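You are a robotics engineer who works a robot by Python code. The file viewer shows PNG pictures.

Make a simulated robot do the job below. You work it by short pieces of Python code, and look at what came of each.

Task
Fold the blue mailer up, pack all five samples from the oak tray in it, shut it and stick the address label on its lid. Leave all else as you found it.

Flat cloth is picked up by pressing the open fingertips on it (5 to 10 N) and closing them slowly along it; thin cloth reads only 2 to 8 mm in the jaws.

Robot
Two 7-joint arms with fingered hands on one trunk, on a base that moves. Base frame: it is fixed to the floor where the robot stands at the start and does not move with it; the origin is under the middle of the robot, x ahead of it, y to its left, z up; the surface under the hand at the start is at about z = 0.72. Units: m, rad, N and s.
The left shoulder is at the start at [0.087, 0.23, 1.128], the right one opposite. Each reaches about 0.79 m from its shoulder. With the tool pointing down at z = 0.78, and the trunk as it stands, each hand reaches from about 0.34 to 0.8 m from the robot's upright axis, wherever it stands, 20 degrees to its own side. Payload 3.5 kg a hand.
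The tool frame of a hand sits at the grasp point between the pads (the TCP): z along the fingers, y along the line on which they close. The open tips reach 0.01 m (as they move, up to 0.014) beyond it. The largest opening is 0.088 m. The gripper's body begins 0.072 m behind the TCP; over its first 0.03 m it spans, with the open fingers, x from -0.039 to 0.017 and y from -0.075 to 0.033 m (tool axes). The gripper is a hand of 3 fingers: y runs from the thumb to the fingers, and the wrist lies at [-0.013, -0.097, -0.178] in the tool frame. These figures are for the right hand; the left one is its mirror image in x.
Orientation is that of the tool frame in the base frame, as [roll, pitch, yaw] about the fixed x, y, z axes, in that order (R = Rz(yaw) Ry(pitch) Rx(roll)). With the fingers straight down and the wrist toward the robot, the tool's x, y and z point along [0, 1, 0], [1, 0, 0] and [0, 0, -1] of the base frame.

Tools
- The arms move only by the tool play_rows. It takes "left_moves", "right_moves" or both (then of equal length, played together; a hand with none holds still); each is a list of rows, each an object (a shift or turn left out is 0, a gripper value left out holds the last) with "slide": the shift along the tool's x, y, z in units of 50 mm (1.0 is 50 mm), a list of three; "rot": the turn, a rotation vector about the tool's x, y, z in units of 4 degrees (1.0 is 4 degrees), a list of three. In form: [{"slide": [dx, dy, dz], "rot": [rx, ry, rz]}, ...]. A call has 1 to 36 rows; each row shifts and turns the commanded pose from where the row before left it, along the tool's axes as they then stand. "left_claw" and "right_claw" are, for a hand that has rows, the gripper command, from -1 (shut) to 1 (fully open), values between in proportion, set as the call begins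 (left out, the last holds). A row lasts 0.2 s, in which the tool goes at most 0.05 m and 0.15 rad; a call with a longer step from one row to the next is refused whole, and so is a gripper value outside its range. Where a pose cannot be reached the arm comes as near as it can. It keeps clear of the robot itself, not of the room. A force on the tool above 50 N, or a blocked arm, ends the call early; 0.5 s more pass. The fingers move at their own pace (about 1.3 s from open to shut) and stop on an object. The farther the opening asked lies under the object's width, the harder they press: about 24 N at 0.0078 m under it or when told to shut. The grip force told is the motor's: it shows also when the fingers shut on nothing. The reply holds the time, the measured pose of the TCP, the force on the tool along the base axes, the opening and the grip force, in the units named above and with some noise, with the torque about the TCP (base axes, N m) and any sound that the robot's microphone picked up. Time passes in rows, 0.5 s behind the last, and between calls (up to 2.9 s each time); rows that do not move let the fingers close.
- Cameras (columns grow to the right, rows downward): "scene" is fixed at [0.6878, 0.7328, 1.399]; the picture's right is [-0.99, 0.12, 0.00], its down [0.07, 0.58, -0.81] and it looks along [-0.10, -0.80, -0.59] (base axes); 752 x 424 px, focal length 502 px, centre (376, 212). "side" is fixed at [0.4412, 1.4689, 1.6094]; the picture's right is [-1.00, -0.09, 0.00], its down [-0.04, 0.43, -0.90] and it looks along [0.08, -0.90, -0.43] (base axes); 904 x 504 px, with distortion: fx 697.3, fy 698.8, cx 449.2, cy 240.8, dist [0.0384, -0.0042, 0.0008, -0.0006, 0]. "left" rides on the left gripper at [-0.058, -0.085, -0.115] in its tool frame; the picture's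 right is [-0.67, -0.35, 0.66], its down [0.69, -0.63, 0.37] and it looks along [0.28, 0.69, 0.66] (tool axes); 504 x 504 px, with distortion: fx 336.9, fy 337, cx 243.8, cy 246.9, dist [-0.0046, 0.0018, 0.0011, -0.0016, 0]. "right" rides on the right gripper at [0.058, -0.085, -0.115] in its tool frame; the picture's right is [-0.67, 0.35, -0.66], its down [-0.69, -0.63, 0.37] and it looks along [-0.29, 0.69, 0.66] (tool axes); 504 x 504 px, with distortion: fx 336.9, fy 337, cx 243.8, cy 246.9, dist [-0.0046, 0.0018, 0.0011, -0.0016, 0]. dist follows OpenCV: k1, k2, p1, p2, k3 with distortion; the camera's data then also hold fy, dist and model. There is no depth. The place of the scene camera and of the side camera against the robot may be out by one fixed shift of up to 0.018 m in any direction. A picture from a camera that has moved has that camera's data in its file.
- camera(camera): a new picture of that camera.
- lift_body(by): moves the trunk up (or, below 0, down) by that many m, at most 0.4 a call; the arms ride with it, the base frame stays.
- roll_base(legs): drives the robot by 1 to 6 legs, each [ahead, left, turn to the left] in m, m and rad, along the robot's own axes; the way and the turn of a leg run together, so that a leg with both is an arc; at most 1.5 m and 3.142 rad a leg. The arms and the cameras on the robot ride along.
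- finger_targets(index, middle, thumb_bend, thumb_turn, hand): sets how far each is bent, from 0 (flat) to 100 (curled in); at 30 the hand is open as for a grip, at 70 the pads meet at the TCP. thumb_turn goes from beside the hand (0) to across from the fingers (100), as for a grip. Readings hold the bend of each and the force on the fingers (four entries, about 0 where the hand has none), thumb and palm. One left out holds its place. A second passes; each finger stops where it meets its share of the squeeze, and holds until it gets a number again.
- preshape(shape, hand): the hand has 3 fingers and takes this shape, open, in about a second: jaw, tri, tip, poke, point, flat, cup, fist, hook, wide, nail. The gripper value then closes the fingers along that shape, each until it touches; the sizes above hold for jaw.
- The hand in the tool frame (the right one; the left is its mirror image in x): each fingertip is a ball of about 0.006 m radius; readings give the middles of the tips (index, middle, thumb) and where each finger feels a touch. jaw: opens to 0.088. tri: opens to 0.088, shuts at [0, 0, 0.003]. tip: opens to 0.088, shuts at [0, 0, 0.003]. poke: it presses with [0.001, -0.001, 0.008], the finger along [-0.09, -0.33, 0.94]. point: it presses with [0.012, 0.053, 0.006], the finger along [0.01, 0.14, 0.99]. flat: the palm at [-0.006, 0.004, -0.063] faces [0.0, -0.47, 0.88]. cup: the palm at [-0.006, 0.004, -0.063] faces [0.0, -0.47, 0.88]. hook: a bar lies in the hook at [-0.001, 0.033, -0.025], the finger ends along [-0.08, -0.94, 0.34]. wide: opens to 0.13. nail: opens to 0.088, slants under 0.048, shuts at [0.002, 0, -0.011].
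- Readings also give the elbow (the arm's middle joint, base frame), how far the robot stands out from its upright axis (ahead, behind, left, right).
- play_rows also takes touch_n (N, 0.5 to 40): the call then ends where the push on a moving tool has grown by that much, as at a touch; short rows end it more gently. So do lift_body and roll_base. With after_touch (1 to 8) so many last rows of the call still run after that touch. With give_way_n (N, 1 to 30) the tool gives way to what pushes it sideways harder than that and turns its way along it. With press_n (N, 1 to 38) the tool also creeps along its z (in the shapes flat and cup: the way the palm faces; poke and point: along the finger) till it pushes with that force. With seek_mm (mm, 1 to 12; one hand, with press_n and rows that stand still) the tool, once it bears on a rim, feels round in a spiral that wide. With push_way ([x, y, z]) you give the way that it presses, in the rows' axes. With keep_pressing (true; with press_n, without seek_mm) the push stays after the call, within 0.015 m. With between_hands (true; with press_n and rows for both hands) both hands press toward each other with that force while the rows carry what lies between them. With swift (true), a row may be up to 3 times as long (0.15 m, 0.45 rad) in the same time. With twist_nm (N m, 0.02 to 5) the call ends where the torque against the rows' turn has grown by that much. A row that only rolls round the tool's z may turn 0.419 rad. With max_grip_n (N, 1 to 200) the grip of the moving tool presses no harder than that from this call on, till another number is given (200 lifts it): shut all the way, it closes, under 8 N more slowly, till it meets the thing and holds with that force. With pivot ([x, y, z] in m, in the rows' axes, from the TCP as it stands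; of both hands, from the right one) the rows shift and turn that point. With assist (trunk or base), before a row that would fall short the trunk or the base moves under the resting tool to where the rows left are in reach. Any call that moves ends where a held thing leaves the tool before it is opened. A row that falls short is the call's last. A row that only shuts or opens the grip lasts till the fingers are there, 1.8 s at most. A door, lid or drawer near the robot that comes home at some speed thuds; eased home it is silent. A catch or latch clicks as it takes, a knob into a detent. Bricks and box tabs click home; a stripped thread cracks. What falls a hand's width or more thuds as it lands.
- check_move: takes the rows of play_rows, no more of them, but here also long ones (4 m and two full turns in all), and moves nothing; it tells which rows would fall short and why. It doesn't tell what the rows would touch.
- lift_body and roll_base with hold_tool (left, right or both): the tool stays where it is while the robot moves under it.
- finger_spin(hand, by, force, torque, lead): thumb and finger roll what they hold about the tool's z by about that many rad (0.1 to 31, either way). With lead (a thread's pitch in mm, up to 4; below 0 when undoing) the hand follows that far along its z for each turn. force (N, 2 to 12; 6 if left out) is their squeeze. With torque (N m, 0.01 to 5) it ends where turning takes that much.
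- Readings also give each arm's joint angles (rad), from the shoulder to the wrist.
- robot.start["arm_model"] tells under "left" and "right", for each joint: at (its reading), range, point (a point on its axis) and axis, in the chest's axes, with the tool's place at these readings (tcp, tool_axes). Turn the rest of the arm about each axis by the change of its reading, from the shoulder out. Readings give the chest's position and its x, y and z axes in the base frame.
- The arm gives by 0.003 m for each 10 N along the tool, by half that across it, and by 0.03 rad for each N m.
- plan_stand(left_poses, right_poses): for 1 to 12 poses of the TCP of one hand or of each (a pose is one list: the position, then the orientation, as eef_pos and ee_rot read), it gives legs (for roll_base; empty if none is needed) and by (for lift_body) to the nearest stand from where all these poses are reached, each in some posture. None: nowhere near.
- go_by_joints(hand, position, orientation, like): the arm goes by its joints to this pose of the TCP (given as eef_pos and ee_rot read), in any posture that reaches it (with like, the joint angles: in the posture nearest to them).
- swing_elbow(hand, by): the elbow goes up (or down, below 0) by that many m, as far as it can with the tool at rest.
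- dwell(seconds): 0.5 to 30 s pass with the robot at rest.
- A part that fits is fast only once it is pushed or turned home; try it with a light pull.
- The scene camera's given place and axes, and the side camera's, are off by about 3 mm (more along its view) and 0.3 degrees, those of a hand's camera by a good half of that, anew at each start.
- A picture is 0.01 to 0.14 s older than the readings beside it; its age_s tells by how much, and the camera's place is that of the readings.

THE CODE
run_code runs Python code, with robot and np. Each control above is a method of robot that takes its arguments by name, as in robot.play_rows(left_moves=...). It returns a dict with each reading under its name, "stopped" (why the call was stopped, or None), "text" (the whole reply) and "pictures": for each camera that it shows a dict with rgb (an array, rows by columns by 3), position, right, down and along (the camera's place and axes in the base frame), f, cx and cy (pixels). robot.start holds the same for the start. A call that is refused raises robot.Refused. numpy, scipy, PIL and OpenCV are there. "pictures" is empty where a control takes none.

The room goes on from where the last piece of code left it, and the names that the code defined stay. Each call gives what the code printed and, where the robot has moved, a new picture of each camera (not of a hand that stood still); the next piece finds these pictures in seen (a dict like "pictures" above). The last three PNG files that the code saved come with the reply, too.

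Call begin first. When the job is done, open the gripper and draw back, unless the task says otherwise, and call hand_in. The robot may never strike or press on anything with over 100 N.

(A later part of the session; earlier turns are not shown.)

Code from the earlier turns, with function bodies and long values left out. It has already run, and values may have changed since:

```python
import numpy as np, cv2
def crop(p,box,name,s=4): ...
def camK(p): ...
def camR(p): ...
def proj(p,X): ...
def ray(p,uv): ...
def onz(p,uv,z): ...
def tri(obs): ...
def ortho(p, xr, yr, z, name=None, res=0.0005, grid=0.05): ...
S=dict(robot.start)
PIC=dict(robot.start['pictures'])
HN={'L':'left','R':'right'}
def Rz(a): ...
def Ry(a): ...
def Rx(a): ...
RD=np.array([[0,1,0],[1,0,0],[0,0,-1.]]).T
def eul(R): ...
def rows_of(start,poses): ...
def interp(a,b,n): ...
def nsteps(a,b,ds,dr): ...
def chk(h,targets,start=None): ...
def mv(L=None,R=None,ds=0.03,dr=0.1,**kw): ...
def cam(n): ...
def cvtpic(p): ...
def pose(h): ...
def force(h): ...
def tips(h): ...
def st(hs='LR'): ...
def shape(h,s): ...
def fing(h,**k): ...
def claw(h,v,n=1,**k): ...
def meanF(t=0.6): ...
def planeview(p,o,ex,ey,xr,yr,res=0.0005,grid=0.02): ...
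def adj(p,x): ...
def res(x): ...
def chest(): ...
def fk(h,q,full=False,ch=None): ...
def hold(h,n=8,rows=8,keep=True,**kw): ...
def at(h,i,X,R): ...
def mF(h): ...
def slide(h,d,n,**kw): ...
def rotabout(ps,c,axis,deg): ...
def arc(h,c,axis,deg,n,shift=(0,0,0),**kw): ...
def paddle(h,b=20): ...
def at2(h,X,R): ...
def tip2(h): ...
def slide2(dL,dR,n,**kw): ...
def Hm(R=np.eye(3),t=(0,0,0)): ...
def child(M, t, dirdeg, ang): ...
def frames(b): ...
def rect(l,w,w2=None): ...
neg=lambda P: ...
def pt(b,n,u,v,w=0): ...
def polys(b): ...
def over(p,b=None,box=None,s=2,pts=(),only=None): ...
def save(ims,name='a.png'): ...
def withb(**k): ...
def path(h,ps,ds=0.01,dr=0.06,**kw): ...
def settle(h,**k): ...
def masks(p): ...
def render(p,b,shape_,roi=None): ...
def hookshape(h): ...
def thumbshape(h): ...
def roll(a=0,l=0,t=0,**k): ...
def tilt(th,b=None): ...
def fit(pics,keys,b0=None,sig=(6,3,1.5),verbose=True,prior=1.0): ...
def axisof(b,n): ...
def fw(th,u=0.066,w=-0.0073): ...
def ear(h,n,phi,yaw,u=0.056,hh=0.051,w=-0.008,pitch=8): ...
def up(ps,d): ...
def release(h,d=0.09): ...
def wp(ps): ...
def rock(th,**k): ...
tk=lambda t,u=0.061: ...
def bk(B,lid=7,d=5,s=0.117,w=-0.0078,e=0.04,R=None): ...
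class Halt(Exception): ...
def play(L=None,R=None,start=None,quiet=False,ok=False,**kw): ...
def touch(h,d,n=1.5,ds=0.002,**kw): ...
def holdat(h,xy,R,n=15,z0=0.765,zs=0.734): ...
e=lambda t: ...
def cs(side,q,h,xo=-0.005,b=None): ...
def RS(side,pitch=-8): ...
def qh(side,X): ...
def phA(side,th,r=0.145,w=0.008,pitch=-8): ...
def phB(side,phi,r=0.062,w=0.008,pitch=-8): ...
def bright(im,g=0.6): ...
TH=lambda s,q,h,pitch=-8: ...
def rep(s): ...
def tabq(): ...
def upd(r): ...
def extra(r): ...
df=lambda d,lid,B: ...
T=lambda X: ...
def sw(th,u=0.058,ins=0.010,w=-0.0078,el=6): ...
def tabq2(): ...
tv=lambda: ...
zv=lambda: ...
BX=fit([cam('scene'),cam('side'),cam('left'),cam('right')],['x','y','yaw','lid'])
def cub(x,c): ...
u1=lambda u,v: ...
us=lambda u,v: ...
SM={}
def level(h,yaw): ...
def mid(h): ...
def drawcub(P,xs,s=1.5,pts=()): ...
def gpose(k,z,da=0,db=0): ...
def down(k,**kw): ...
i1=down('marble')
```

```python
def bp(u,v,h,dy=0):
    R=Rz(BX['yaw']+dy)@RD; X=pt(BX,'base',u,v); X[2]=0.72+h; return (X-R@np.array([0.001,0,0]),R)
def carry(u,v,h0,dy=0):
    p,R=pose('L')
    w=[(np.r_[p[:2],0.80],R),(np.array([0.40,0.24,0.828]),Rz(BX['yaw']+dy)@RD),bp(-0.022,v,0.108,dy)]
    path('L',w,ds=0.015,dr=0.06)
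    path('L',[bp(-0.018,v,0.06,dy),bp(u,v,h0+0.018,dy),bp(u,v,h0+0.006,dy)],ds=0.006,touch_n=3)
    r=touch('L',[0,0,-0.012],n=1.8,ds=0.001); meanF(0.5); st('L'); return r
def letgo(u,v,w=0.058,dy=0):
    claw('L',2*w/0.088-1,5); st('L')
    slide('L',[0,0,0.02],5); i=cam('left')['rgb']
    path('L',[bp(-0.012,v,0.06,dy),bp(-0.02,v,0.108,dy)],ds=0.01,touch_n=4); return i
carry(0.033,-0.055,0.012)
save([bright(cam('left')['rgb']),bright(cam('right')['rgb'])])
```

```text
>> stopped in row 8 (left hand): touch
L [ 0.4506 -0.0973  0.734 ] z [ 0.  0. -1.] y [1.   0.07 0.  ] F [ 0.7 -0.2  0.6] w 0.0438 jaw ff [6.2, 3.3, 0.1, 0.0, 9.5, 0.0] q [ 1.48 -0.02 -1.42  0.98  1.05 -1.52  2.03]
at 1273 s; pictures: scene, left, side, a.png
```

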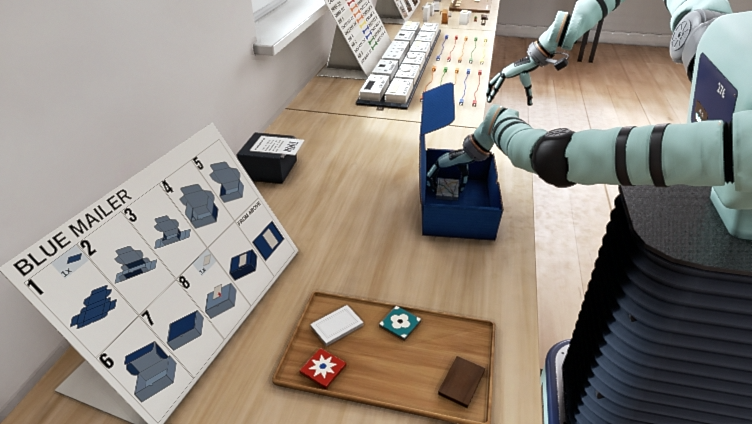

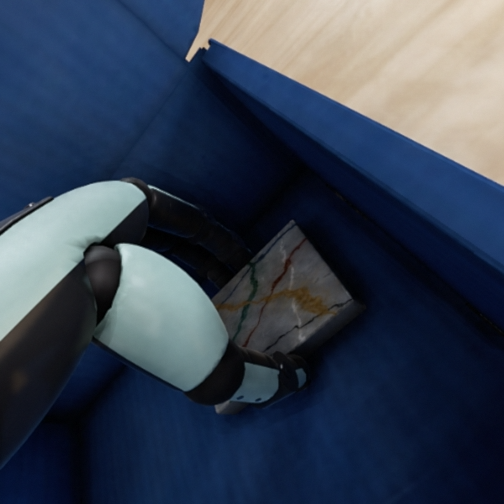

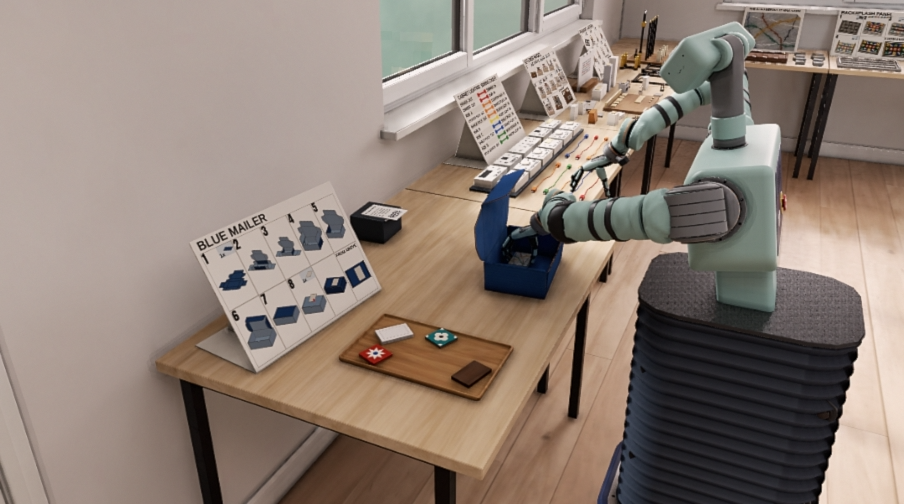

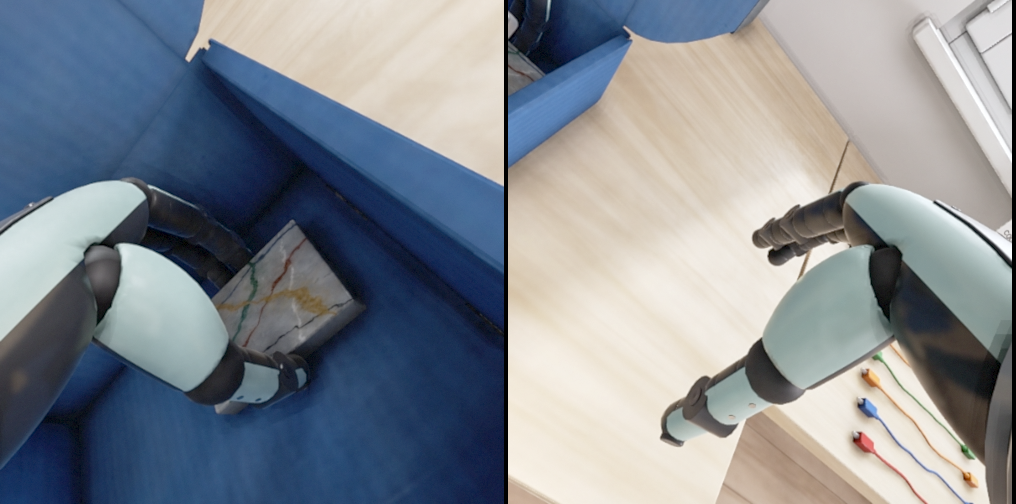

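```python
BX=fit([cam('scene'),cam('side'),cam('right')],['x','y','yaw','lid'])
slide('L',[-0.007,0,0.002],4)
touch('L',[0,0,-0.008],n=2.5,ds=0.001); meanF(0.5); st('L')
i=letgo(0.026,-0.055)
BX=fit([cam('scene'),cam('side'),cam('right'),cam('left')],['x','y','yaw','lid'])
save([bright(i),bright(over(PIC['left'],BX,s=1,only=['base']))])
```

```text
fit 176 {'x': 0.4226, 'y': -0.0498, 'yaw': 7.2, 'lid': -1.5}
  >> stopped in row 5 (left hand): touch
L [ 0.4437 -0.0975  0.7338] z [ 0.  0. -1.] y [1.   0.07 0.  ] F [-0.5  0.6  0.6] w 0.0438 jaw ff [6.3, 3.2, 0.1, 0.0, 9.6, 0.0] q [ 1.48 -0.01 -1.42  1.02  1.05 -1.55  2.06]
L [ 0.4437 -0.0976  0.7338] z [ 0.  0. -1.] y [1.   0.07 0.  ] F [ 0.2 -0.3  1. ] w 0.0588 jaw ff [0.1, 0.0, 0.0, 0.0, 0.0, 0.1] q [ 1.48 -0.01 -1.42  1.02  1.05 -1.55  2.06]
fit 2006 {'x': 0.4218, 'y': -0.0485, 'yaw': 7.2, 'lid': -1.8}
at 1283 s; pictures: scene, left, side, a.png
```

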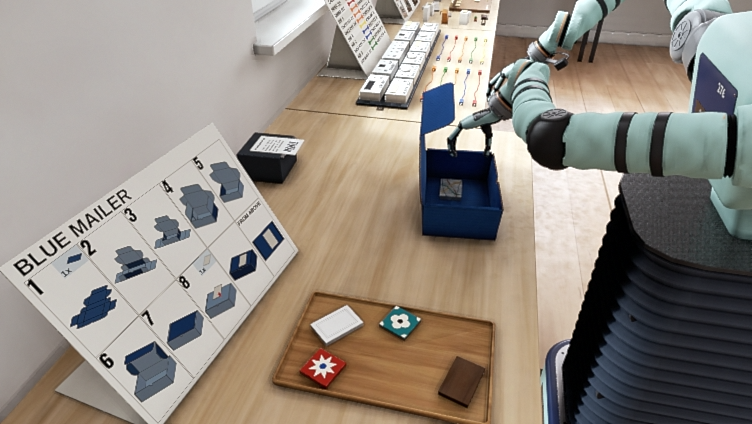

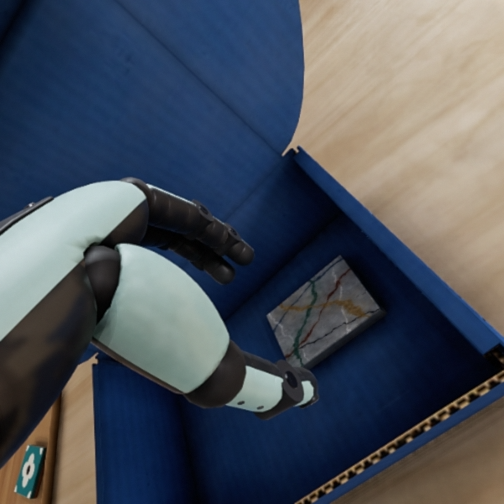

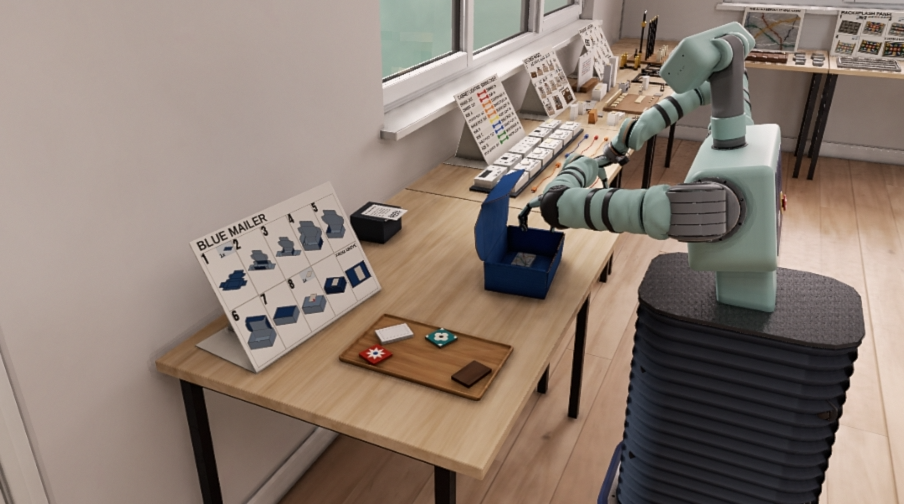

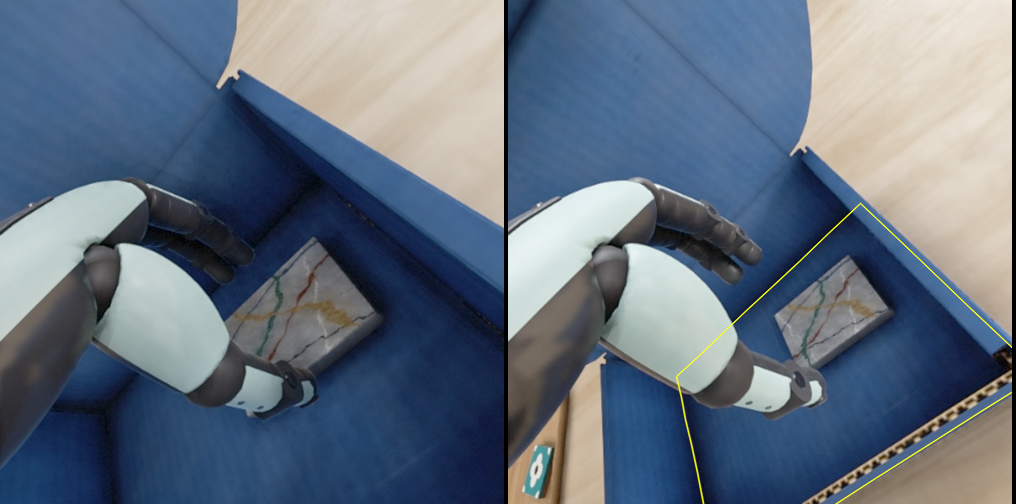

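```python
BX.update(x=0.4222,y=-0.049,yaw=7.2)
def totray(k,w,**kw):
    path('L',[(np.array([0.40,0.24,0.828]),Rz(0)@RD),gpose(k,0.80,**kw)],ds=0.025,dr=0.08)
    claw('L',2*w/0.088-1,4)
def down(k,**kw):
    mv(L=gpose(k,0.775,**kw),ds=0.02); mv(L=gpose(k,0.751,**kw),ds=0.006,touch_n=3)
    i=drawcub(cam('left'),[SM[k]])
    touch('L',[0,0,-0.012],n=2,ds=0.002); touch('L',[0,0,-0.009],n=1.5,ds=0.001); meanF(0.5); st('L'); print('tips z',tips('L')[:,2])
    return i
totray('brown',0.055,db=0.008,da=0.001)
i1=down('brown',db=0.008,da=0.001)
save([i1,drawcub(cam('left'),[SM['brown']])])
```

```text
>> stopped in row 5 (left hand): touch
L [0.3731 0.4396 0.7354] z [ 0. -0. -1.] y [ 0.96 -0.27  0.  ] F [0.8 0.3 1.1] w 0.0565 jaw ff [0.0, 0.9, 0.0, 0.1, 0.0, 0.1] q [ 0.76  1.6  -1.17  1.9   0.96 -0.41  0.85]
tips z [0.7313 0.7325 0.7323]
at 1296 s; pictures: scene, left, side, a.png
```

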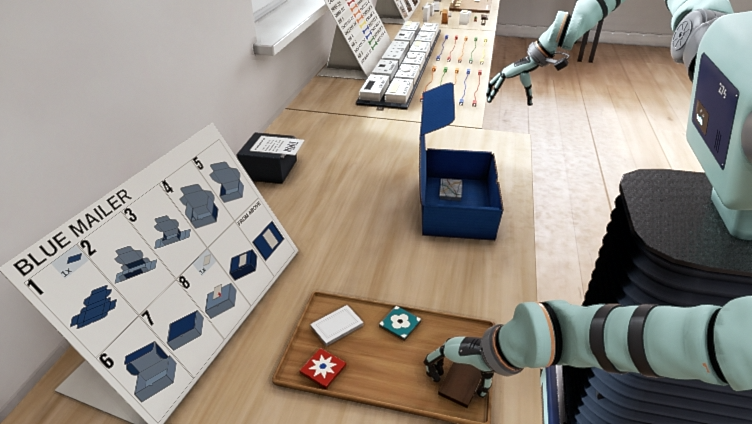

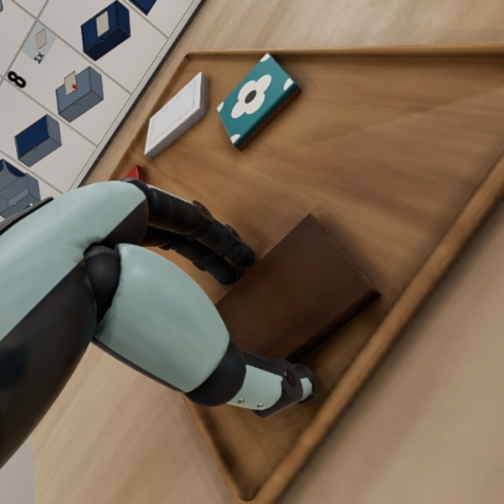

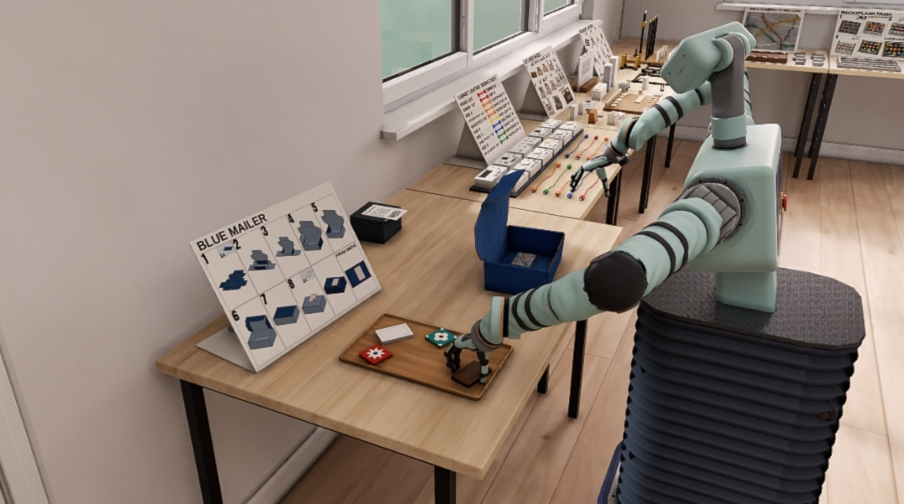

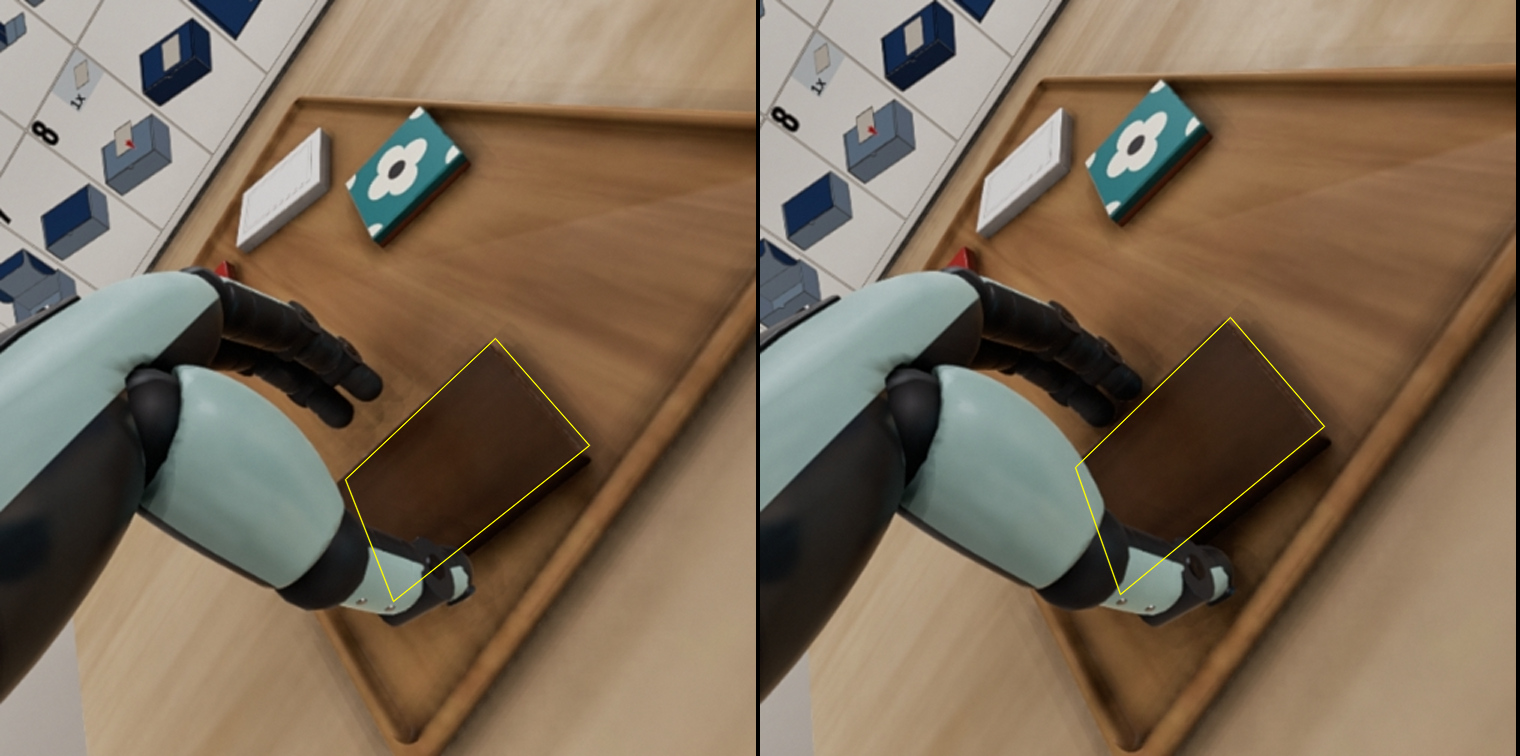

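```python
def grab():
    hold('L',2.5,rows=3,keep=False)
    claw('L',-1,6,max_grip_n=9); st('L'); print(S['left_gripper_force'],S['left_fingertips'])
    slide('L',[0,0,0.02],7); meanF(0.6); st('L'); print(mF('L'))
grab()
save([over(cam('left'),None,s=1.5)])
```

```text
L [0.3723 0.437  0.7357] z [ 0. -0. -1.] y [ 0.96 -0.27  0.  ] F [ 1.3 -0.3  3.3] w 0.0427 jaw ff [6.5, 4.3, 0.0, 0.0, 10.1, 0.0] q [ 0.76  1.59 -1.17  1.9   0.96 -0.41  0.86]
9.1 [[-0.0048, 0.0258, 0.0025], [0.0095, 0.0266, 0.0033], [0.0006, -0.03, 0.003]]
L [0.3723 0.4384 0.7559] z [ 0. -0. -1.] y [ 0.96 -0.27  0.  ] F [-0.1 -0.8 -0.4] w 0.0426 jaw ff [5.7, 3.0, 0.1, 0.0, 8.7, 0.0] q [ 0.8   1.64 -1.18  1.93  1.04 -0.43  0.82]
[ 0.0658  0.1723 -0.23  ]
at 1301 s; pictures: scene, left, side, a.png
```

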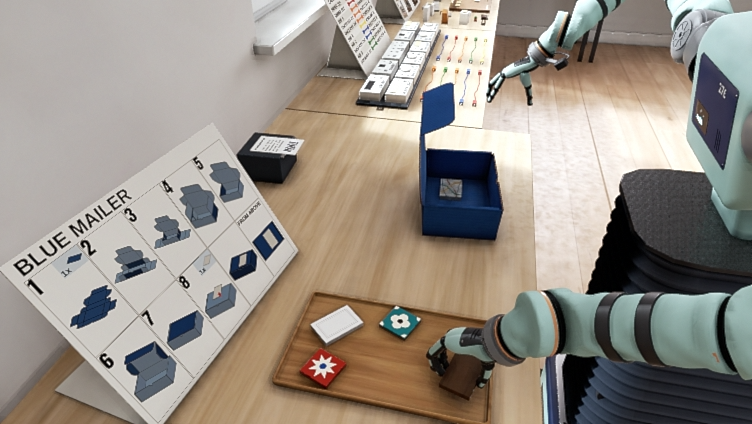

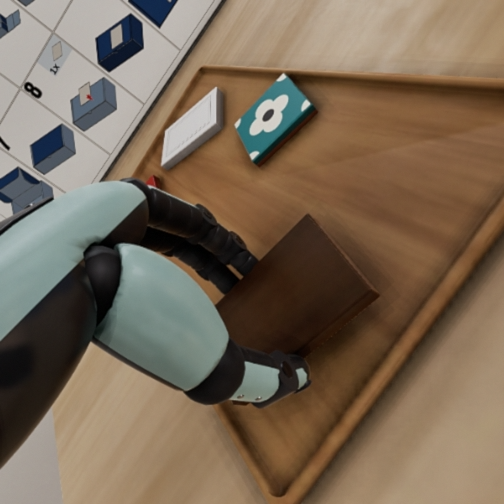

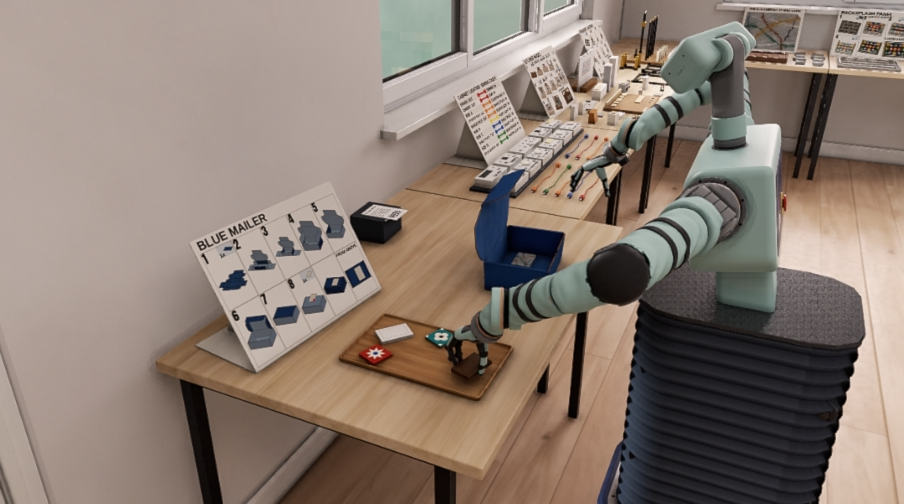

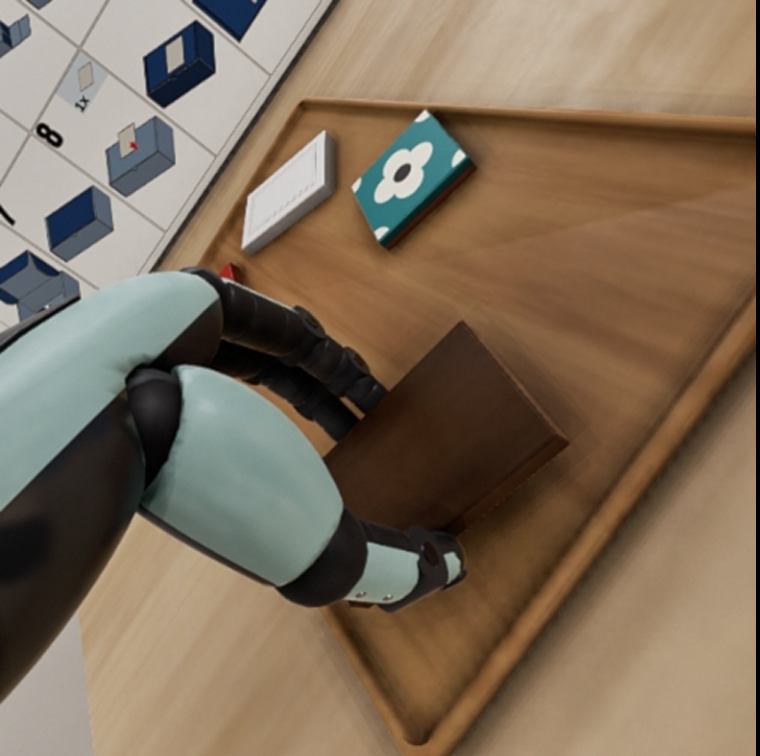

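```python
carry(0.010,0.056,0.013)
i0=cam('left')['rgb']
i=letgo(0.010,0.056,w=0.056)
b=fit([cam('scene'),cam('side'),cam('right')],['x','y','yaw','lid'])
save([bright(i0),bright(i),bright(over(cam('left'),BX,s=1,only=['base']))])
```

```text
>> stopped in row 9 (left hand): touch
L [0.4244 0.0089 0.7323] z [ 0. -0. -1.] y [0.99 0.13 0.  ] F [ 0.4 -0.3  1. ] w 0.0426 jaw ff [5.7, 3.5, 0.0, 0.0, 8.9, 0.0] q [ 1.31  0.34 -1.36  1.52  1.03 -1.77  2.22]
L [0.4245 0.0089 0.7322] z [ 0. -0. -1.] y [0.99 0.13 0.  ] F [-0.7  0.1  1.2] w 0.0564 jaw ff [0.0, 0.3, 0.0, 0.0, 0.0, 0.0] q [ 1.31  0.34 -1.36  1.52  1.03 -1.77  2.22]
fit 181 {'x': 0.4225, 'y': -0.0502, 'yaw': 7.3, 'lid': -1.6}
at 1322 s; pictures: scene, left, side, a.png
```

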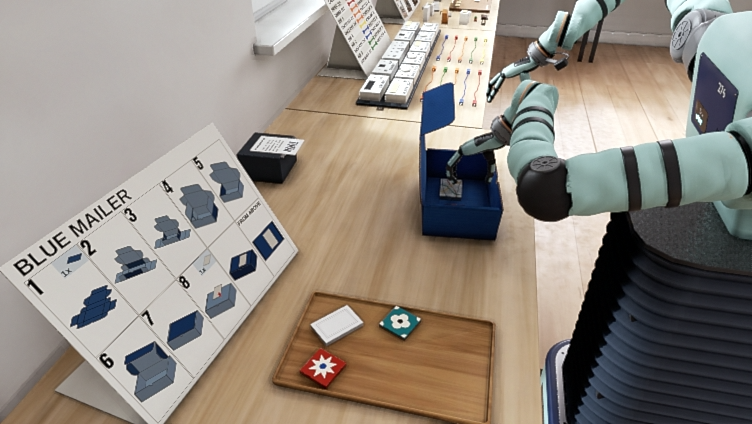

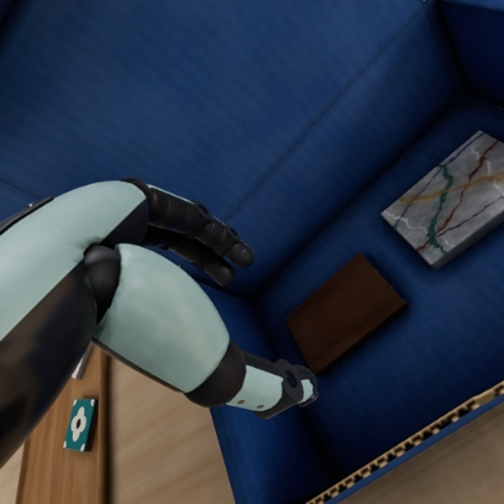

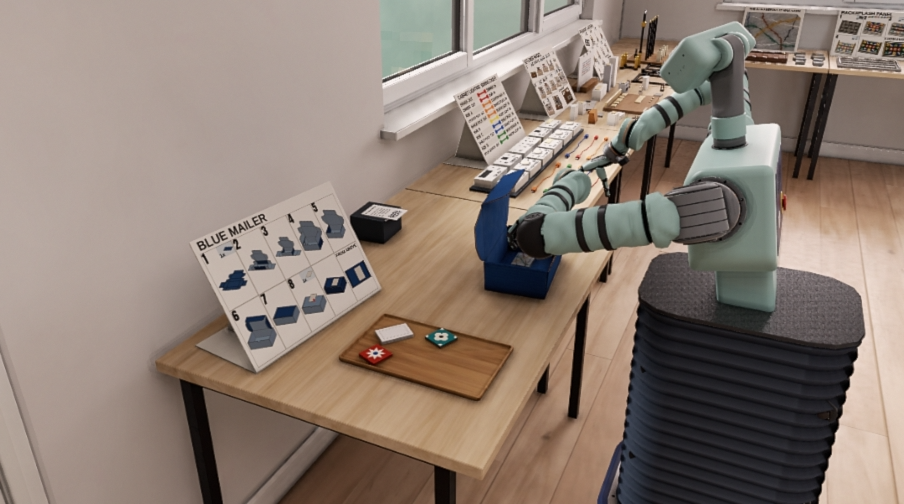

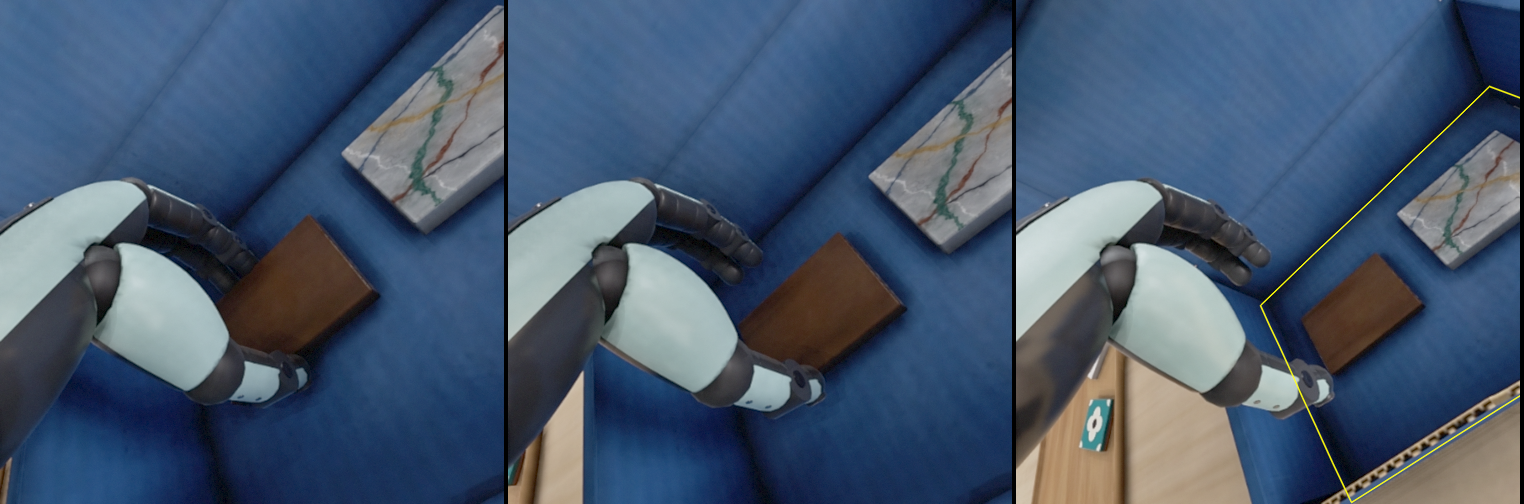

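```python
totray('white',0.061)
i1=down('white')
i2=drawcub(cam('left'),[SM['white']])
if tips('L')[:,2].max()<0.7365:
    grab()
save([i1,over(cam('left'),None,s=1.5)])
```

```text
>> stopped in row 8 (left hand): touch
L [0.5862 0.3682 0.7364] z [ 0.  0. -1.] y [ 0.76 -0.65 -0.  ] F [-0.1 -0.5  2.5] w 0.061 jaw ff [0.0, 2.5, 0.0, 0.1, 0.1, 0.0] q [ 1.16  0.78 -0.85  0.65  2.01 -1.03 -0.62]
tips z [0.7337 0.7323 0.7331]
L [0.5863 0.3687 0.7359] z [-0.  0. -1.] y [ 0.76 -0.65 -0.  ] F [ 0.2 -0.2  1.3] w 0.0448 jaw ff [6.8, 3.2, 0.0, 0.0, 8.5, 0.1] q [ 1.16  0.78 -0.85  0.65  2.01 -1.03 -0.62]
9.5 [[-0.0046, 0.0269, 0.0031], [0.0087, 0.027, 0.0033], [0.0002, -0.031, 0.0032]]
L [0.5864 0.3683 0.7558] z [-0.  0. -1.] y [ 0.76 -0.65 -0.  ] F [-0.5  0.2 -0.5] w 0.045 jaw ff [5.5, 3.0, 0.0, 0.0, 8.7, 0.1] q [ 1.16  0.83 -0.85  0.74  2.   -1.05 -0.55]
[-0.0457 -0.0801 -0.26  ]
at 1341 s; pictures: scene, left, side, a.png
```

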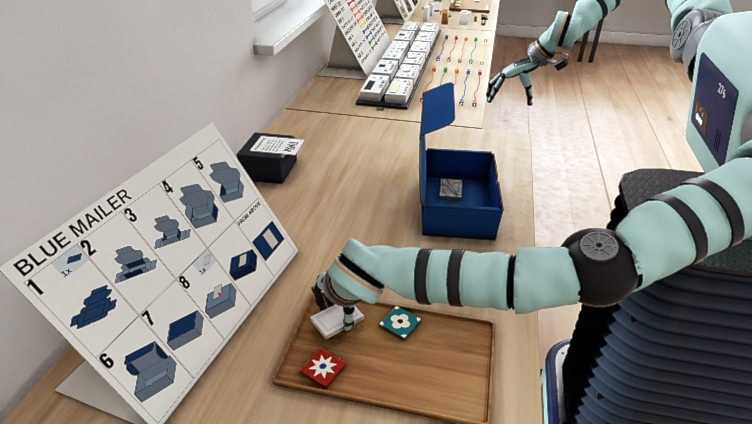

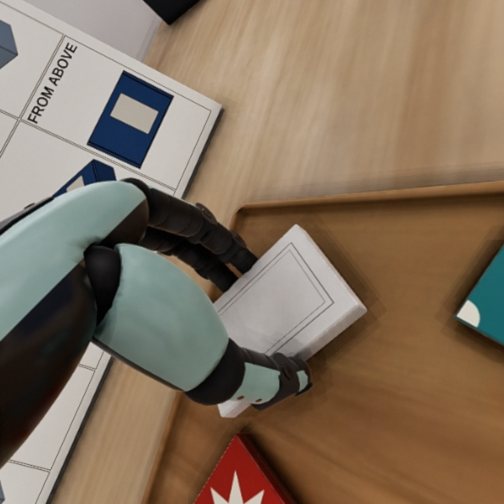

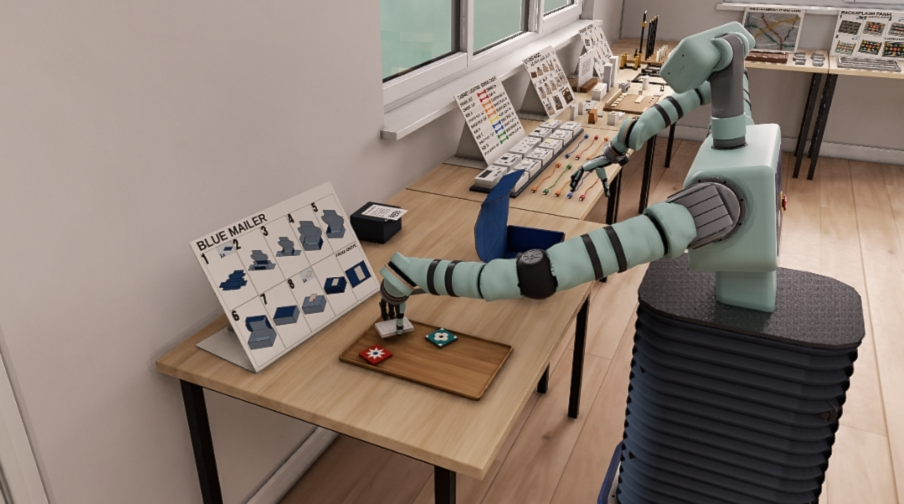

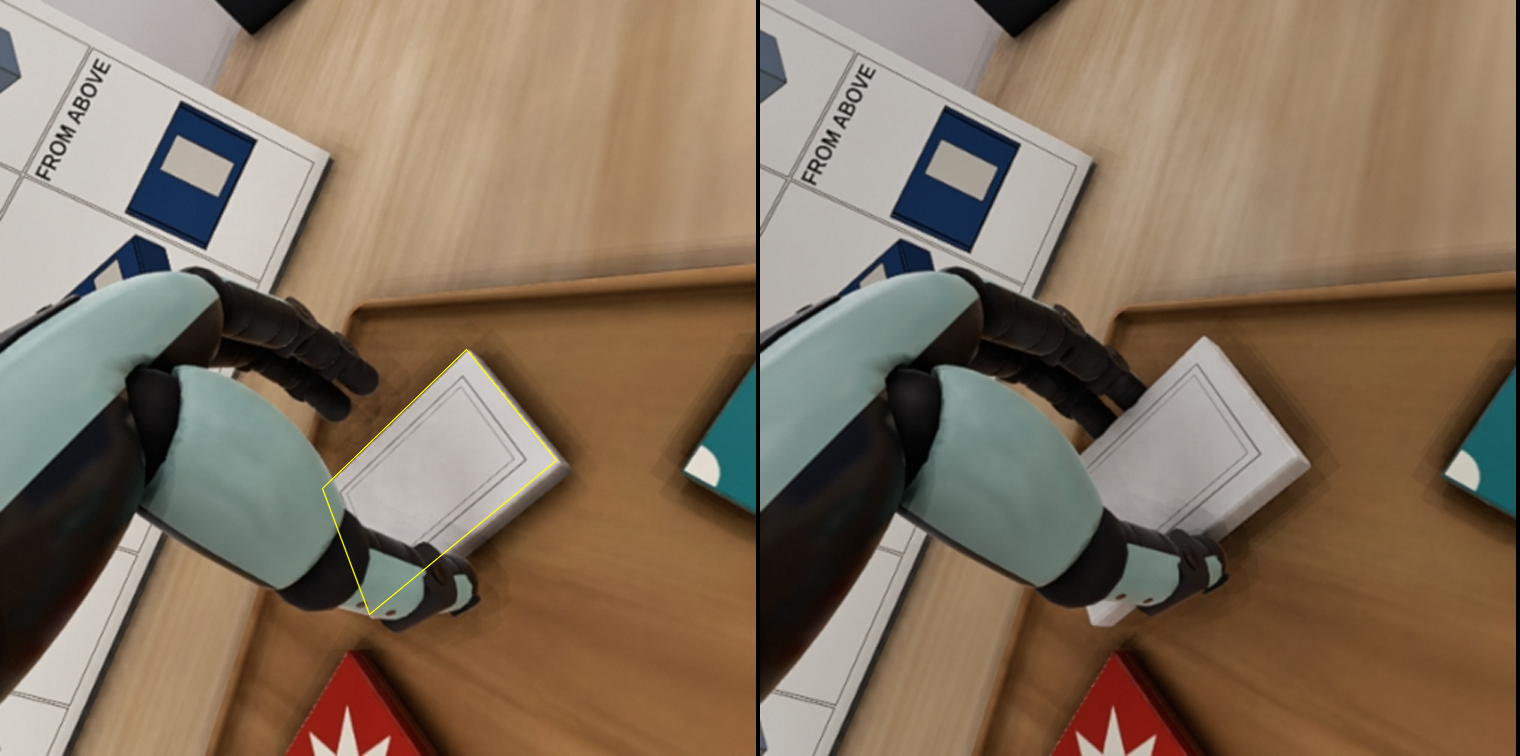

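```python
carry(0.010,0.048,0.020)
i0=cam('left')['rgb']
i=letgo(0.010,0.048,w=0.058)
save([bright(i0),bright(i),bright(over(cam('left'),BX,s=1,only=['base']))],'b.png')
totray('teal',0.062,db=0.004)
mv(L=gpose('teal',0.775,db=0.004),ds=0.02); mv(L=gpose('teal',0.752,db=0.004),ds=0.006,touch_n=3)
t=tips('L').copy(); t[:,2]=0.733
save([drawcub(cam('left'),[SM['teal']],s=2,pts=t)])
```

```text
>> stopped in row 6 (left hand): touch
L [ 0.4251 -0.0009  0.7416] z [-0. -0. -1.] y [ 0.99  0.12 -0.  ] F [0.1 1.1 0.7] w 0.0437 jaw ff [5.3, 3.2, 0.0, 0.0, 8.4, 0.0] q [ 1.31  0.32 -1.33  1.51  1.04 -1.8   2.21]
L [ 0.4251 -0.001   0.7415] z [-0. -0. -1.] y [ 0.99  0.12 -0.  ] F [ 0.6  0.4 -0.2] w 0.0572 jaw ff [0.0, 0.0, 0.0, 0.0, 0.1, 0.0] q [ 1.31  0.32 -1.33  1.51  1.04 -1.8   2.21]
at 1370 s; pictures: scene, left, side, b.png, a.png
```

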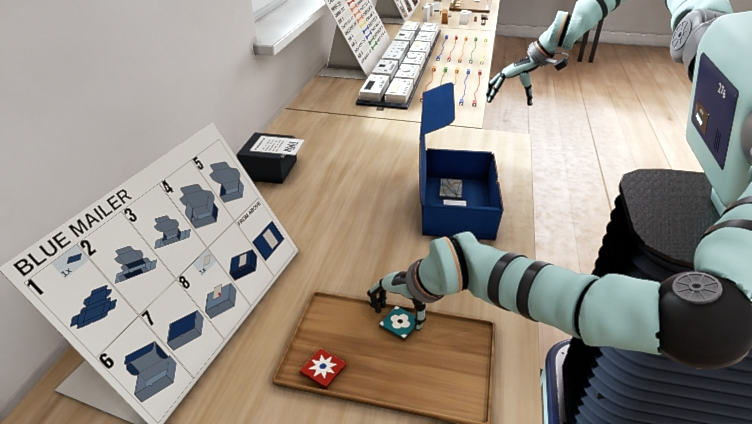

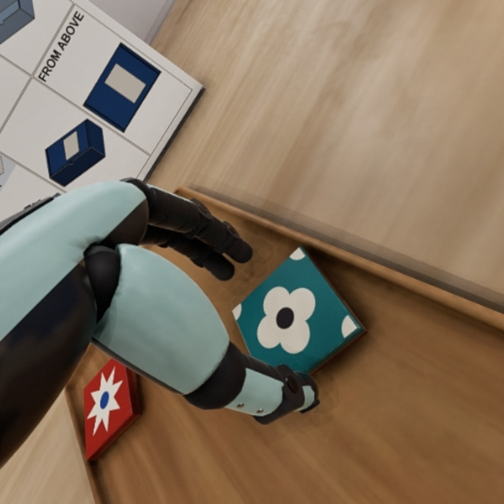

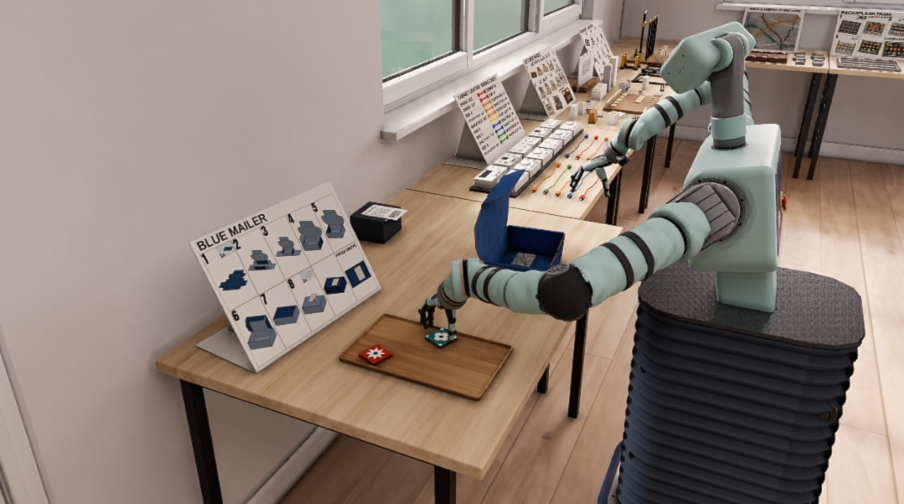

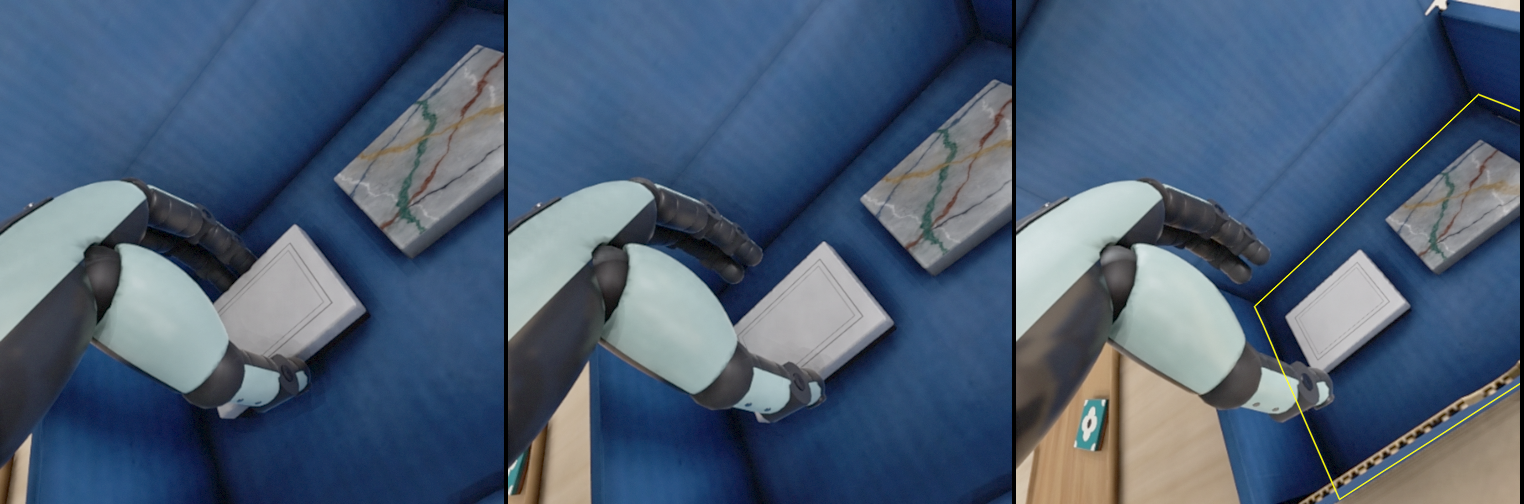

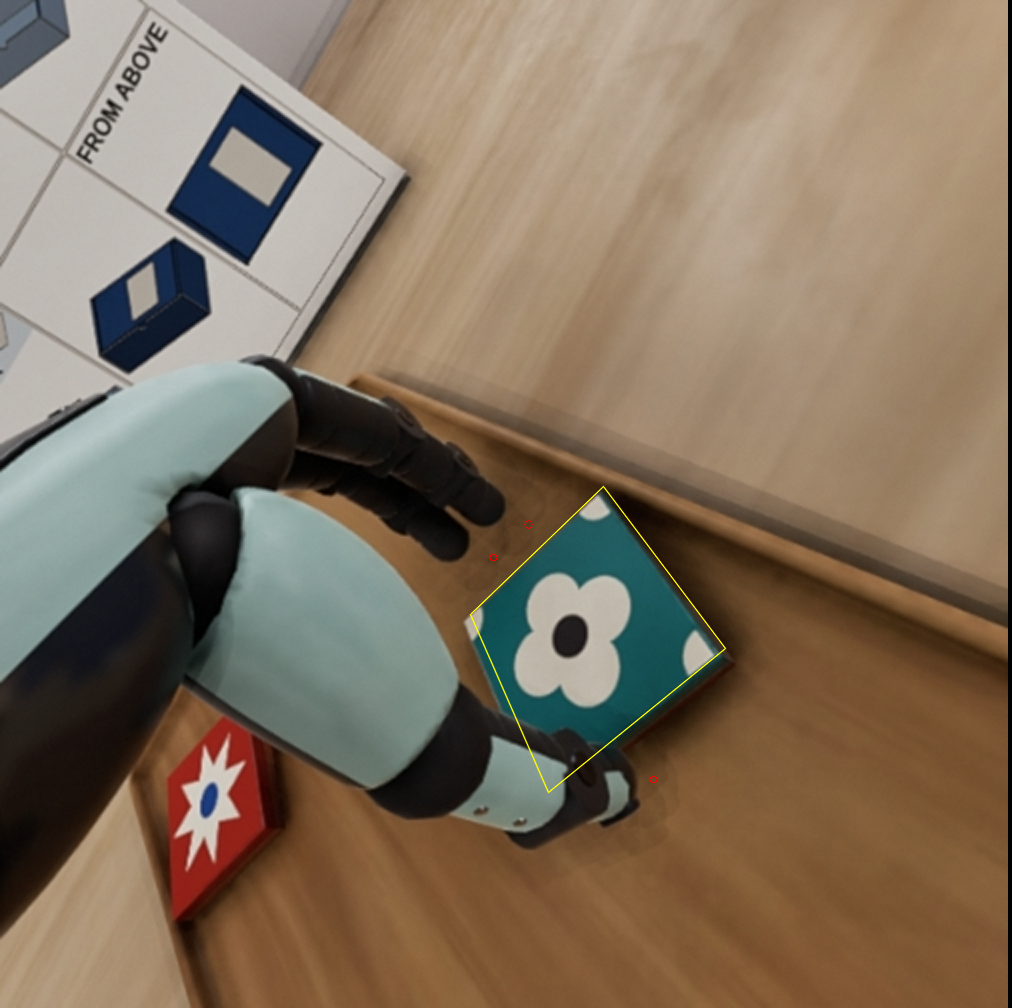

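```python
mv(L=gpose('teal',0.75,db=0.003,da=0.0005),ds=0.003)
touch('L',[0,0,-0.011],n=2,ds=0.002); touch('L',[0,0,-0.009],n=1.5,ds=0.001); meanF(0.5); st('L'); print('tips z',tips('L')[:,2])
i1=drawcub(cam('left'),[SM['teal']])
if tips('L')[:,2].max()<0.7365:
    grab()
save([i1,over(cam('left'),None,s=1.5)])
```

```text
>> stopped in row 6 (left hand): touch
L [0.4849 0.3416 0.7361] z [ 0. -0. -1.] y [ 0.92 -0.39  0.  ] F [-0.4 -0.7  0.9] w 0.0609 jaw ff [0.1, 0.9, 0.1, 0.1, 0.1, 0.0] q [ 0.95  1.18 -1.06  1.58  1.28 -0.71  0.54]
tips z [0.7335 0.7328 0.7336]
L [0.4849 0.3412 0.7359] z [ 0. -0. -1.] y [ 0.92 -0.39  0.01] F [-0.  -0.2  3.5] w 0.0471 jaw ff [6.8, 2.9, 0.0, 0.0, 10.5, 0.0] q [ 0.95  1.18 -1.06  1.58  1.28 -0.72  0.54]
8.5 [[-0.0051, 0.0272, 0.0028], [0.0094, 0.0296, 0.0035], [0.0002, -0.0313, 0.0027]]
L [0.4836 0.3394 0.7548] z [ 0. -0. -1.] y [ 0.92 -0.39  0.01] F [-1.  -0.9 -0.9] w 0.0469 jaw ff [5.5, 2.9, 0.1, 0.0, 8.3, 0.0] q [ 0.97  1.21 -1.05  1.62  1.32 -0.75  0.56]
[-0.0579  0.043   0.06  ]
at 1379 s; pictures: scene, left, side, a.png
```

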